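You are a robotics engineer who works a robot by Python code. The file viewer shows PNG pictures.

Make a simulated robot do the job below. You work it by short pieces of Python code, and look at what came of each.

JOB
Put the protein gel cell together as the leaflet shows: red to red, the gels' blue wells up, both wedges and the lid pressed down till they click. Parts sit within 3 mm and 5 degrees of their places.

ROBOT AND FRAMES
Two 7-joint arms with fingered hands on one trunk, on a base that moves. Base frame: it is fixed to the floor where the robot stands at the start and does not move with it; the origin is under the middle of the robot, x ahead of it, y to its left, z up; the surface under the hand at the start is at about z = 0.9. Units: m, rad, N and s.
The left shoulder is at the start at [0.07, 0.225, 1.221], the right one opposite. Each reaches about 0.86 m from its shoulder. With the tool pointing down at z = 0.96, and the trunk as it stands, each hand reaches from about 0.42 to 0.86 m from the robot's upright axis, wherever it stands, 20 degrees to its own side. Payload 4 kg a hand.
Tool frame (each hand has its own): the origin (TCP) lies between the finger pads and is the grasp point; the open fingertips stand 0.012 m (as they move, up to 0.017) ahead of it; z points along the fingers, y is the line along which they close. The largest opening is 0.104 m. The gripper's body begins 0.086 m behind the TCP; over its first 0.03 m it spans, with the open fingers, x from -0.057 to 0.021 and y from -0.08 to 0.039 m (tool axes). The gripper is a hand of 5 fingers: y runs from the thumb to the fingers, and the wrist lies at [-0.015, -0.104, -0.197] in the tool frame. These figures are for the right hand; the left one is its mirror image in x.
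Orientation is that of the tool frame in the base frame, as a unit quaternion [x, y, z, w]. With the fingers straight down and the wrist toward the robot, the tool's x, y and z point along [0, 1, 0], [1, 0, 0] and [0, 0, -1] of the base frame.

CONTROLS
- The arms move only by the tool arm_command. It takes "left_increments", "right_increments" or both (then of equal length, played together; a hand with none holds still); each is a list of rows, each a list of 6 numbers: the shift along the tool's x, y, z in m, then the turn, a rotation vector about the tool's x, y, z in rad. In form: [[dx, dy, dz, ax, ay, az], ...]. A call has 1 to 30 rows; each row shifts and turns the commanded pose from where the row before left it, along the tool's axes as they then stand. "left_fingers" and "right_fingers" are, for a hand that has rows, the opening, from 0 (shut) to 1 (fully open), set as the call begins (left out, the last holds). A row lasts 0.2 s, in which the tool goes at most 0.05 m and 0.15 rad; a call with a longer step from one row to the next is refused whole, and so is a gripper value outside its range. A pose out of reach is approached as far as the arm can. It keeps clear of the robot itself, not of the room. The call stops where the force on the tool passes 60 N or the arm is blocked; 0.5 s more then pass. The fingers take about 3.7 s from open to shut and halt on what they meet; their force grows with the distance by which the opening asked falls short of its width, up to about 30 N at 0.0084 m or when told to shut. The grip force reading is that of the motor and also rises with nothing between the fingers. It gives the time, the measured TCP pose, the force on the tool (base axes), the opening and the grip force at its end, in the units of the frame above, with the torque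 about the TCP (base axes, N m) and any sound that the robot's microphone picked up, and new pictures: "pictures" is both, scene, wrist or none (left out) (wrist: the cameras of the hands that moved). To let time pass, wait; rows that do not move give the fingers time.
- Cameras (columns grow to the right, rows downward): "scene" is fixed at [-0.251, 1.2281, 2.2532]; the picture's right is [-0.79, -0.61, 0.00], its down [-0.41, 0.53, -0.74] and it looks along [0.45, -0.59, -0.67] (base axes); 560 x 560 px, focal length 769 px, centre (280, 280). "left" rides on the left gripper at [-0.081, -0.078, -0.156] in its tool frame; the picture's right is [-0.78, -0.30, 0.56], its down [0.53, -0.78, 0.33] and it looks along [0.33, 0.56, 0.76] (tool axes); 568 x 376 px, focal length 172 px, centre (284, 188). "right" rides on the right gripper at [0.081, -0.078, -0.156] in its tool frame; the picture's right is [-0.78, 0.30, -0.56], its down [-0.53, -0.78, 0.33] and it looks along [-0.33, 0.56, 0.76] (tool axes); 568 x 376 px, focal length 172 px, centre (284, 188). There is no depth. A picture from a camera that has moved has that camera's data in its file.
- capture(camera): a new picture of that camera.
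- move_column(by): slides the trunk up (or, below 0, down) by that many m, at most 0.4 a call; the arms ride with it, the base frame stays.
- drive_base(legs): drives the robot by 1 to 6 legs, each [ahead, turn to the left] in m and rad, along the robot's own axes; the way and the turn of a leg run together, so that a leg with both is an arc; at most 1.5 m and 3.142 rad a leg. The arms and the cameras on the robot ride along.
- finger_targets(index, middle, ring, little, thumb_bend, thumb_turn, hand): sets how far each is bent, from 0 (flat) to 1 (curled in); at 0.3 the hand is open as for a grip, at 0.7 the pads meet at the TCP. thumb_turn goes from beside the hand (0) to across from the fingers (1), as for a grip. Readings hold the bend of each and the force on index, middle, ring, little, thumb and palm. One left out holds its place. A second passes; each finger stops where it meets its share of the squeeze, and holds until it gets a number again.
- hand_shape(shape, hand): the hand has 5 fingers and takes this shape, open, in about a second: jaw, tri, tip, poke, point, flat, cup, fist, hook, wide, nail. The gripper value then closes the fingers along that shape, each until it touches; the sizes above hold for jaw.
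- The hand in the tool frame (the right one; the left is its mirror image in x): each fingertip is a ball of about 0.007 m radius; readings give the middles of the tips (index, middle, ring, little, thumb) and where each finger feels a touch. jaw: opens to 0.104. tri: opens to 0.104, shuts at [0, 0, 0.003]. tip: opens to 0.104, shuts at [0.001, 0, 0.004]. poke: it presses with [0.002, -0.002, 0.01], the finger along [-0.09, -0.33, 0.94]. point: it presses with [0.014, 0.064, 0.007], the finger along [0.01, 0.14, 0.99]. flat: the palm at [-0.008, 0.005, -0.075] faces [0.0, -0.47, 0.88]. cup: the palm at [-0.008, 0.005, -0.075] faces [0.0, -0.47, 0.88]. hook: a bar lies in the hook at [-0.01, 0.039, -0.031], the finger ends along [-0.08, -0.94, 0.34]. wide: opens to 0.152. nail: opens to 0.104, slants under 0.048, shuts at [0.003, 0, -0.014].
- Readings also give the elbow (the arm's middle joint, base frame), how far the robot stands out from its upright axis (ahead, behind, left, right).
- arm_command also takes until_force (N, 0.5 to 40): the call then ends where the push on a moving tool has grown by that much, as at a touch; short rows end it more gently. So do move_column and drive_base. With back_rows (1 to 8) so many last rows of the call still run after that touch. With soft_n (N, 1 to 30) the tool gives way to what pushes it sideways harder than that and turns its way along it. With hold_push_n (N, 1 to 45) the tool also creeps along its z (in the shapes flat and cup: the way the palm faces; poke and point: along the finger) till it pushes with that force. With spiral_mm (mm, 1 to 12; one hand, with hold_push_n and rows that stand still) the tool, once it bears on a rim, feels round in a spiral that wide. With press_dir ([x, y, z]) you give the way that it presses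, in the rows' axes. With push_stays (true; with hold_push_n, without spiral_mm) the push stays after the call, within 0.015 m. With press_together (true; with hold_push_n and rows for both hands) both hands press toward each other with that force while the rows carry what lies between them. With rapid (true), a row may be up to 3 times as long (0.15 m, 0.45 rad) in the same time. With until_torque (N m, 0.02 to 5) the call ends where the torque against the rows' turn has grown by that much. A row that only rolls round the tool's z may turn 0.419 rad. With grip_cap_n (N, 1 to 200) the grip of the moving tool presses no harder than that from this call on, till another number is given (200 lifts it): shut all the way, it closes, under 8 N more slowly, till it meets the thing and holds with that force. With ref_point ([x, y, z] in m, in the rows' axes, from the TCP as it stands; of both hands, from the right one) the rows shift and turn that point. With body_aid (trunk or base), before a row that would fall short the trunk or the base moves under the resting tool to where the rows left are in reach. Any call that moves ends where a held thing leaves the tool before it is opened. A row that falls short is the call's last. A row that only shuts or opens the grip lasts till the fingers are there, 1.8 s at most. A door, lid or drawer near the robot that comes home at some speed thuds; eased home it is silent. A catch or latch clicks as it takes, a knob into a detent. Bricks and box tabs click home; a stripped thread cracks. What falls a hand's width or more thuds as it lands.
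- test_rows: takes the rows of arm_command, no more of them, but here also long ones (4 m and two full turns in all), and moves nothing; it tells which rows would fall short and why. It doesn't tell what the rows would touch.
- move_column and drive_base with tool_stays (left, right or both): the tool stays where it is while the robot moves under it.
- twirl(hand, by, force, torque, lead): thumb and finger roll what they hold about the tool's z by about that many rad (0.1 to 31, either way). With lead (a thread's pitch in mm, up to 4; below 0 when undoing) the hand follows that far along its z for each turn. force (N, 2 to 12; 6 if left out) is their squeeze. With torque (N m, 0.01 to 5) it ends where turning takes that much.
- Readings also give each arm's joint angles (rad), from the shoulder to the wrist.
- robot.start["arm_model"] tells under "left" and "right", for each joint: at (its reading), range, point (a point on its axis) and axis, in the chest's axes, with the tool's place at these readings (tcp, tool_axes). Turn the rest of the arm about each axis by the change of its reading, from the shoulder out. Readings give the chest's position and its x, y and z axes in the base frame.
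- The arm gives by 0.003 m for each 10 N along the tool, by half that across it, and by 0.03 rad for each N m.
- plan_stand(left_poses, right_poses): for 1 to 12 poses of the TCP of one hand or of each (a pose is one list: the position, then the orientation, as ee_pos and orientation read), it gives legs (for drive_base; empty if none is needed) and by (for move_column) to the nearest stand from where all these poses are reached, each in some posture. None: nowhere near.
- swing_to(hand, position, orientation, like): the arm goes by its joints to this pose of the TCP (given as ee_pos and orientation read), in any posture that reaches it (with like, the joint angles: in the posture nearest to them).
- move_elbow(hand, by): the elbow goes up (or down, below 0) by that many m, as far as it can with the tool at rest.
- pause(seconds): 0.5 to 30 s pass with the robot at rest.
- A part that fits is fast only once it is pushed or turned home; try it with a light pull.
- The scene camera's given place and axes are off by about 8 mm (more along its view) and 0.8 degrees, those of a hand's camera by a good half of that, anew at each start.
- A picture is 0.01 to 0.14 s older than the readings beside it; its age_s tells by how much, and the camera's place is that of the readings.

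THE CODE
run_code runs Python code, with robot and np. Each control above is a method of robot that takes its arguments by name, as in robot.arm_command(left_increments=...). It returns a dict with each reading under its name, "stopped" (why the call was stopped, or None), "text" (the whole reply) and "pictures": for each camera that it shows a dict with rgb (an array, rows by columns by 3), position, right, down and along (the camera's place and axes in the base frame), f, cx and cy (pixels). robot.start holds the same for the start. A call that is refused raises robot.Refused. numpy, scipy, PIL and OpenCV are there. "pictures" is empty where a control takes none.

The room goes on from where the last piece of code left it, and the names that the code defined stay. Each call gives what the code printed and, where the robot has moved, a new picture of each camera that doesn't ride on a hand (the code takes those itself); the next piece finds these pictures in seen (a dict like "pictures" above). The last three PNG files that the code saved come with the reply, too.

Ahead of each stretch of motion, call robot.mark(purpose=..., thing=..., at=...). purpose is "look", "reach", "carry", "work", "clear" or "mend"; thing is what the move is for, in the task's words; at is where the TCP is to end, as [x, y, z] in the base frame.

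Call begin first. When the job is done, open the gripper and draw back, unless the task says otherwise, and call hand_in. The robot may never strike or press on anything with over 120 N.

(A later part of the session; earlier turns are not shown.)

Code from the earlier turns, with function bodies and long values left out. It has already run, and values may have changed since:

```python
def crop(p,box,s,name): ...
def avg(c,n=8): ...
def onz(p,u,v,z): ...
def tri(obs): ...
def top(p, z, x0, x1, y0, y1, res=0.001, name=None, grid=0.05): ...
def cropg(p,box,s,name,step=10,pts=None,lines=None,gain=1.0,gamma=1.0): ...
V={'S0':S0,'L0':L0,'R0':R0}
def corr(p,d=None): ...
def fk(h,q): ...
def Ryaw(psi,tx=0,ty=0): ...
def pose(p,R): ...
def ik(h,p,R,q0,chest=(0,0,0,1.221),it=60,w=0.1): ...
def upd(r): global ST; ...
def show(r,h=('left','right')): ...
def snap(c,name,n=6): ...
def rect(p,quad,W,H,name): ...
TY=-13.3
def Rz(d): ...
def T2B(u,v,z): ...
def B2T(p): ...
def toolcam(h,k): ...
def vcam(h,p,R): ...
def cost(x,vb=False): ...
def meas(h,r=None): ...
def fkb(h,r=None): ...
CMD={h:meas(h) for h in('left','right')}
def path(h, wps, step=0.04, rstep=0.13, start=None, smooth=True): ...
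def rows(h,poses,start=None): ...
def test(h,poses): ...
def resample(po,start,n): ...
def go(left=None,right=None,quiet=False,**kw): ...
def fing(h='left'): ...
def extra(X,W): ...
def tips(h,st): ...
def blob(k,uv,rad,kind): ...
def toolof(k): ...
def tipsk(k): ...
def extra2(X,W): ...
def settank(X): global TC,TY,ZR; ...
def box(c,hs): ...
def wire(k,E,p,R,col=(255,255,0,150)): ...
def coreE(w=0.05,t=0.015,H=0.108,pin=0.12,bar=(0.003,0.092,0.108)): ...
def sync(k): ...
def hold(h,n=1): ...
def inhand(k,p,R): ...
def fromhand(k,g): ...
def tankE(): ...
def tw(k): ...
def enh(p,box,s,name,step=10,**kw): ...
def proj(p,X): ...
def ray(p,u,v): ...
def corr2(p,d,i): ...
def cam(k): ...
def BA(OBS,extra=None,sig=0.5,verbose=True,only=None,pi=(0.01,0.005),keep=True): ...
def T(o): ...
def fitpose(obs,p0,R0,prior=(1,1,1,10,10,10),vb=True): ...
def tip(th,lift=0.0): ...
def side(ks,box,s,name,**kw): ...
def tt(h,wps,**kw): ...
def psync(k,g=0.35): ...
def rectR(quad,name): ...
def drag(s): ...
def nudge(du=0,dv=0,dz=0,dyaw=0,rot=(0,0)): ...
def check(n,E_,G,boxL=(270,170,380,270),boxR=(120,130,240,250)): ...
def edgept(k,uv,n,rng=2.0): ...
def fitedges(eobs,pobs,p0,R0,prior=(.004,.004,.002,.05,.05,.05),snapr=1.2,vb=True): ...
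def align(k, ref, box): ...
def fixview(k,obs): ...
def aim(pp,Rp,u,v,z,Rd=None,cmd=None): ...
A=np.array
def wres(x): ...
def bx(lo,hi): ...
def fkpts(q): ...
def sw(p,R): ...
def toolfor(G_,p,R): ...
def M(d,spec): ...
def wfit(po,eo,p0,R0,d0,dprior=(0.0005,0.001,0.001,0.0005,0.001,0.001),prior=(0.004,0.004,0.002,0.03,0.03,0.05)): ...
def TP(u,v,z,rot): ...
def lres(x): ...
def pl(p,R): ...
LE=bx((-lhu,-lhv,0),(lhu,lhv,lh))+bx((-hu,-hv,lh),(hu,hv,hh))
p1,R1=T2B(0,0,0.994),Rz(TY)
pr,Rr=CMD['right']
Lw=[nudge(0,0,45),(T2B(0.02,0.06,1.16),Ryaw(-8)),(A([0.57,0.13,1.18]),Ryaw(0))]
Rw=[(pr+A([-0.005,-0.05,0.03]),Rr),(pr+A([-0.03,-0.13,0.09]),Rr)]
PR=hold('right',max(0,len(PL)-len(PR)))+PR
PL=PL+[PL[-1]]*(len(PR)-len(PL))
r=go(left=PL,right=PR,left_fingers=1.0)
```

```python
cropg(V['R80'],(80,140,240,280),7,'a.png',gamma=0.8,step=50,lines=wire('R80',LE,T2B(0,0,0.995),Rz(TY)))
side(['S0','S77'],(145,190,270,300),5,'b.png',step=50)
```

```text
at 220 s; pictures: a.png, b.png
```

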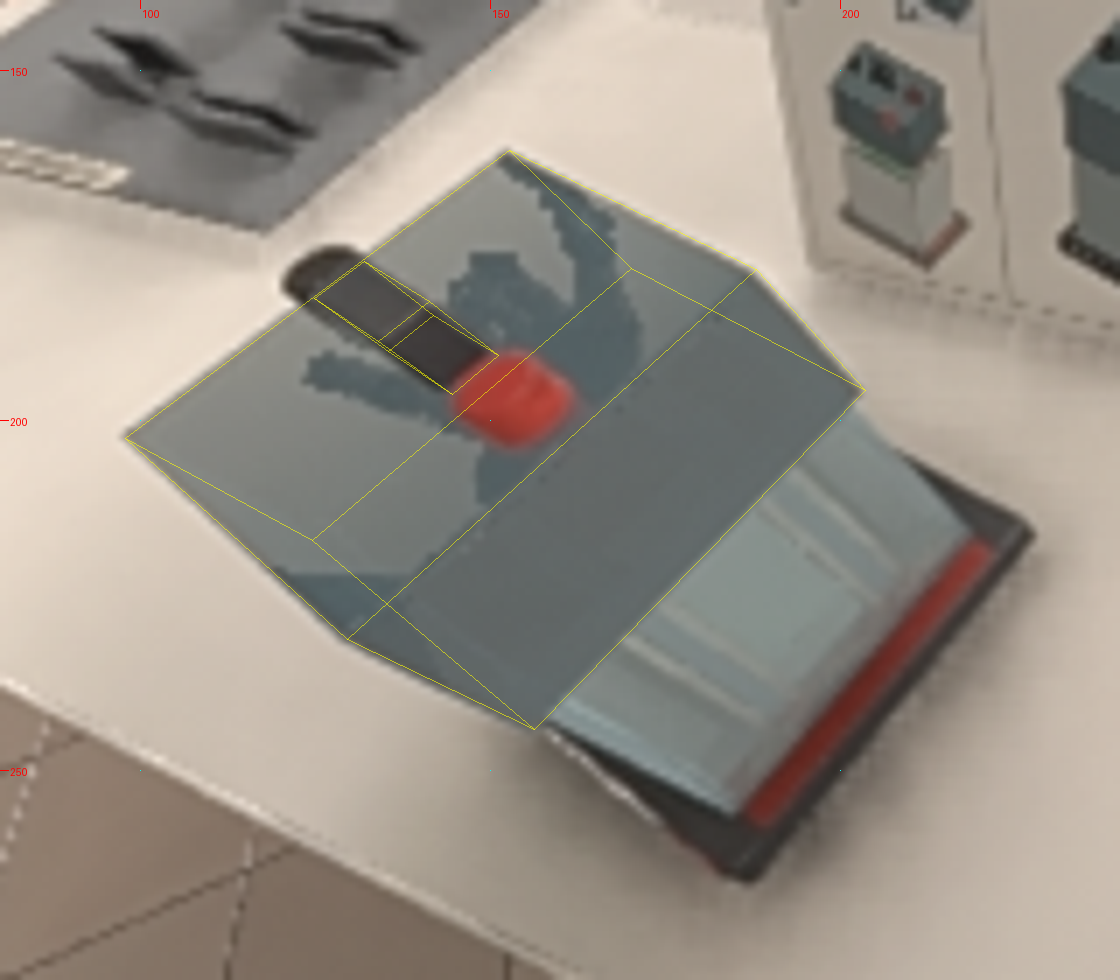

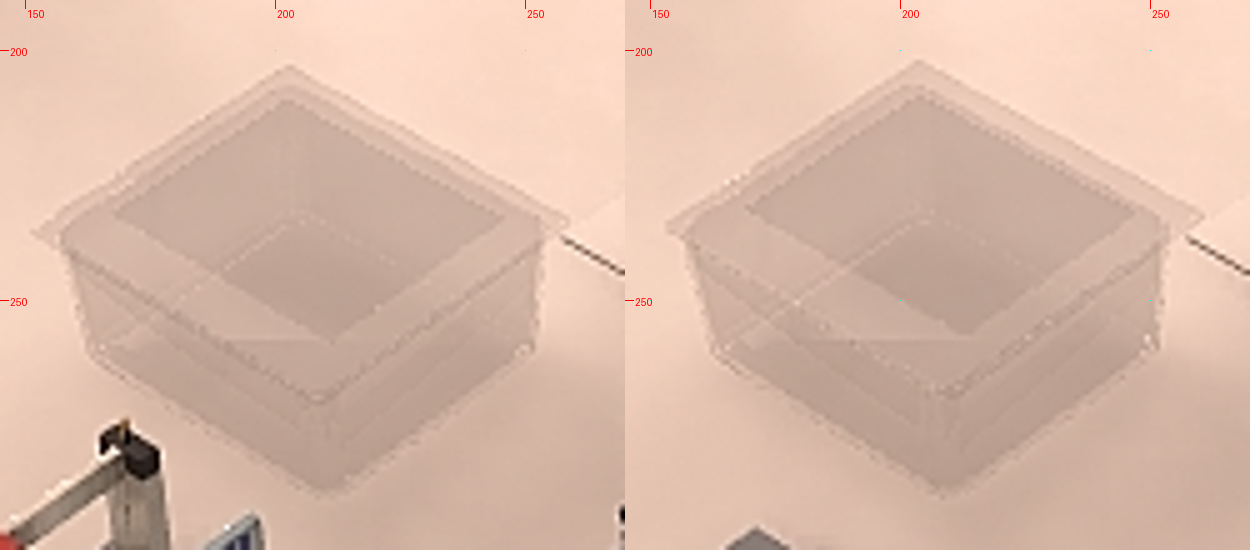

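Request:
hand_in()

```text
Handed in.
```

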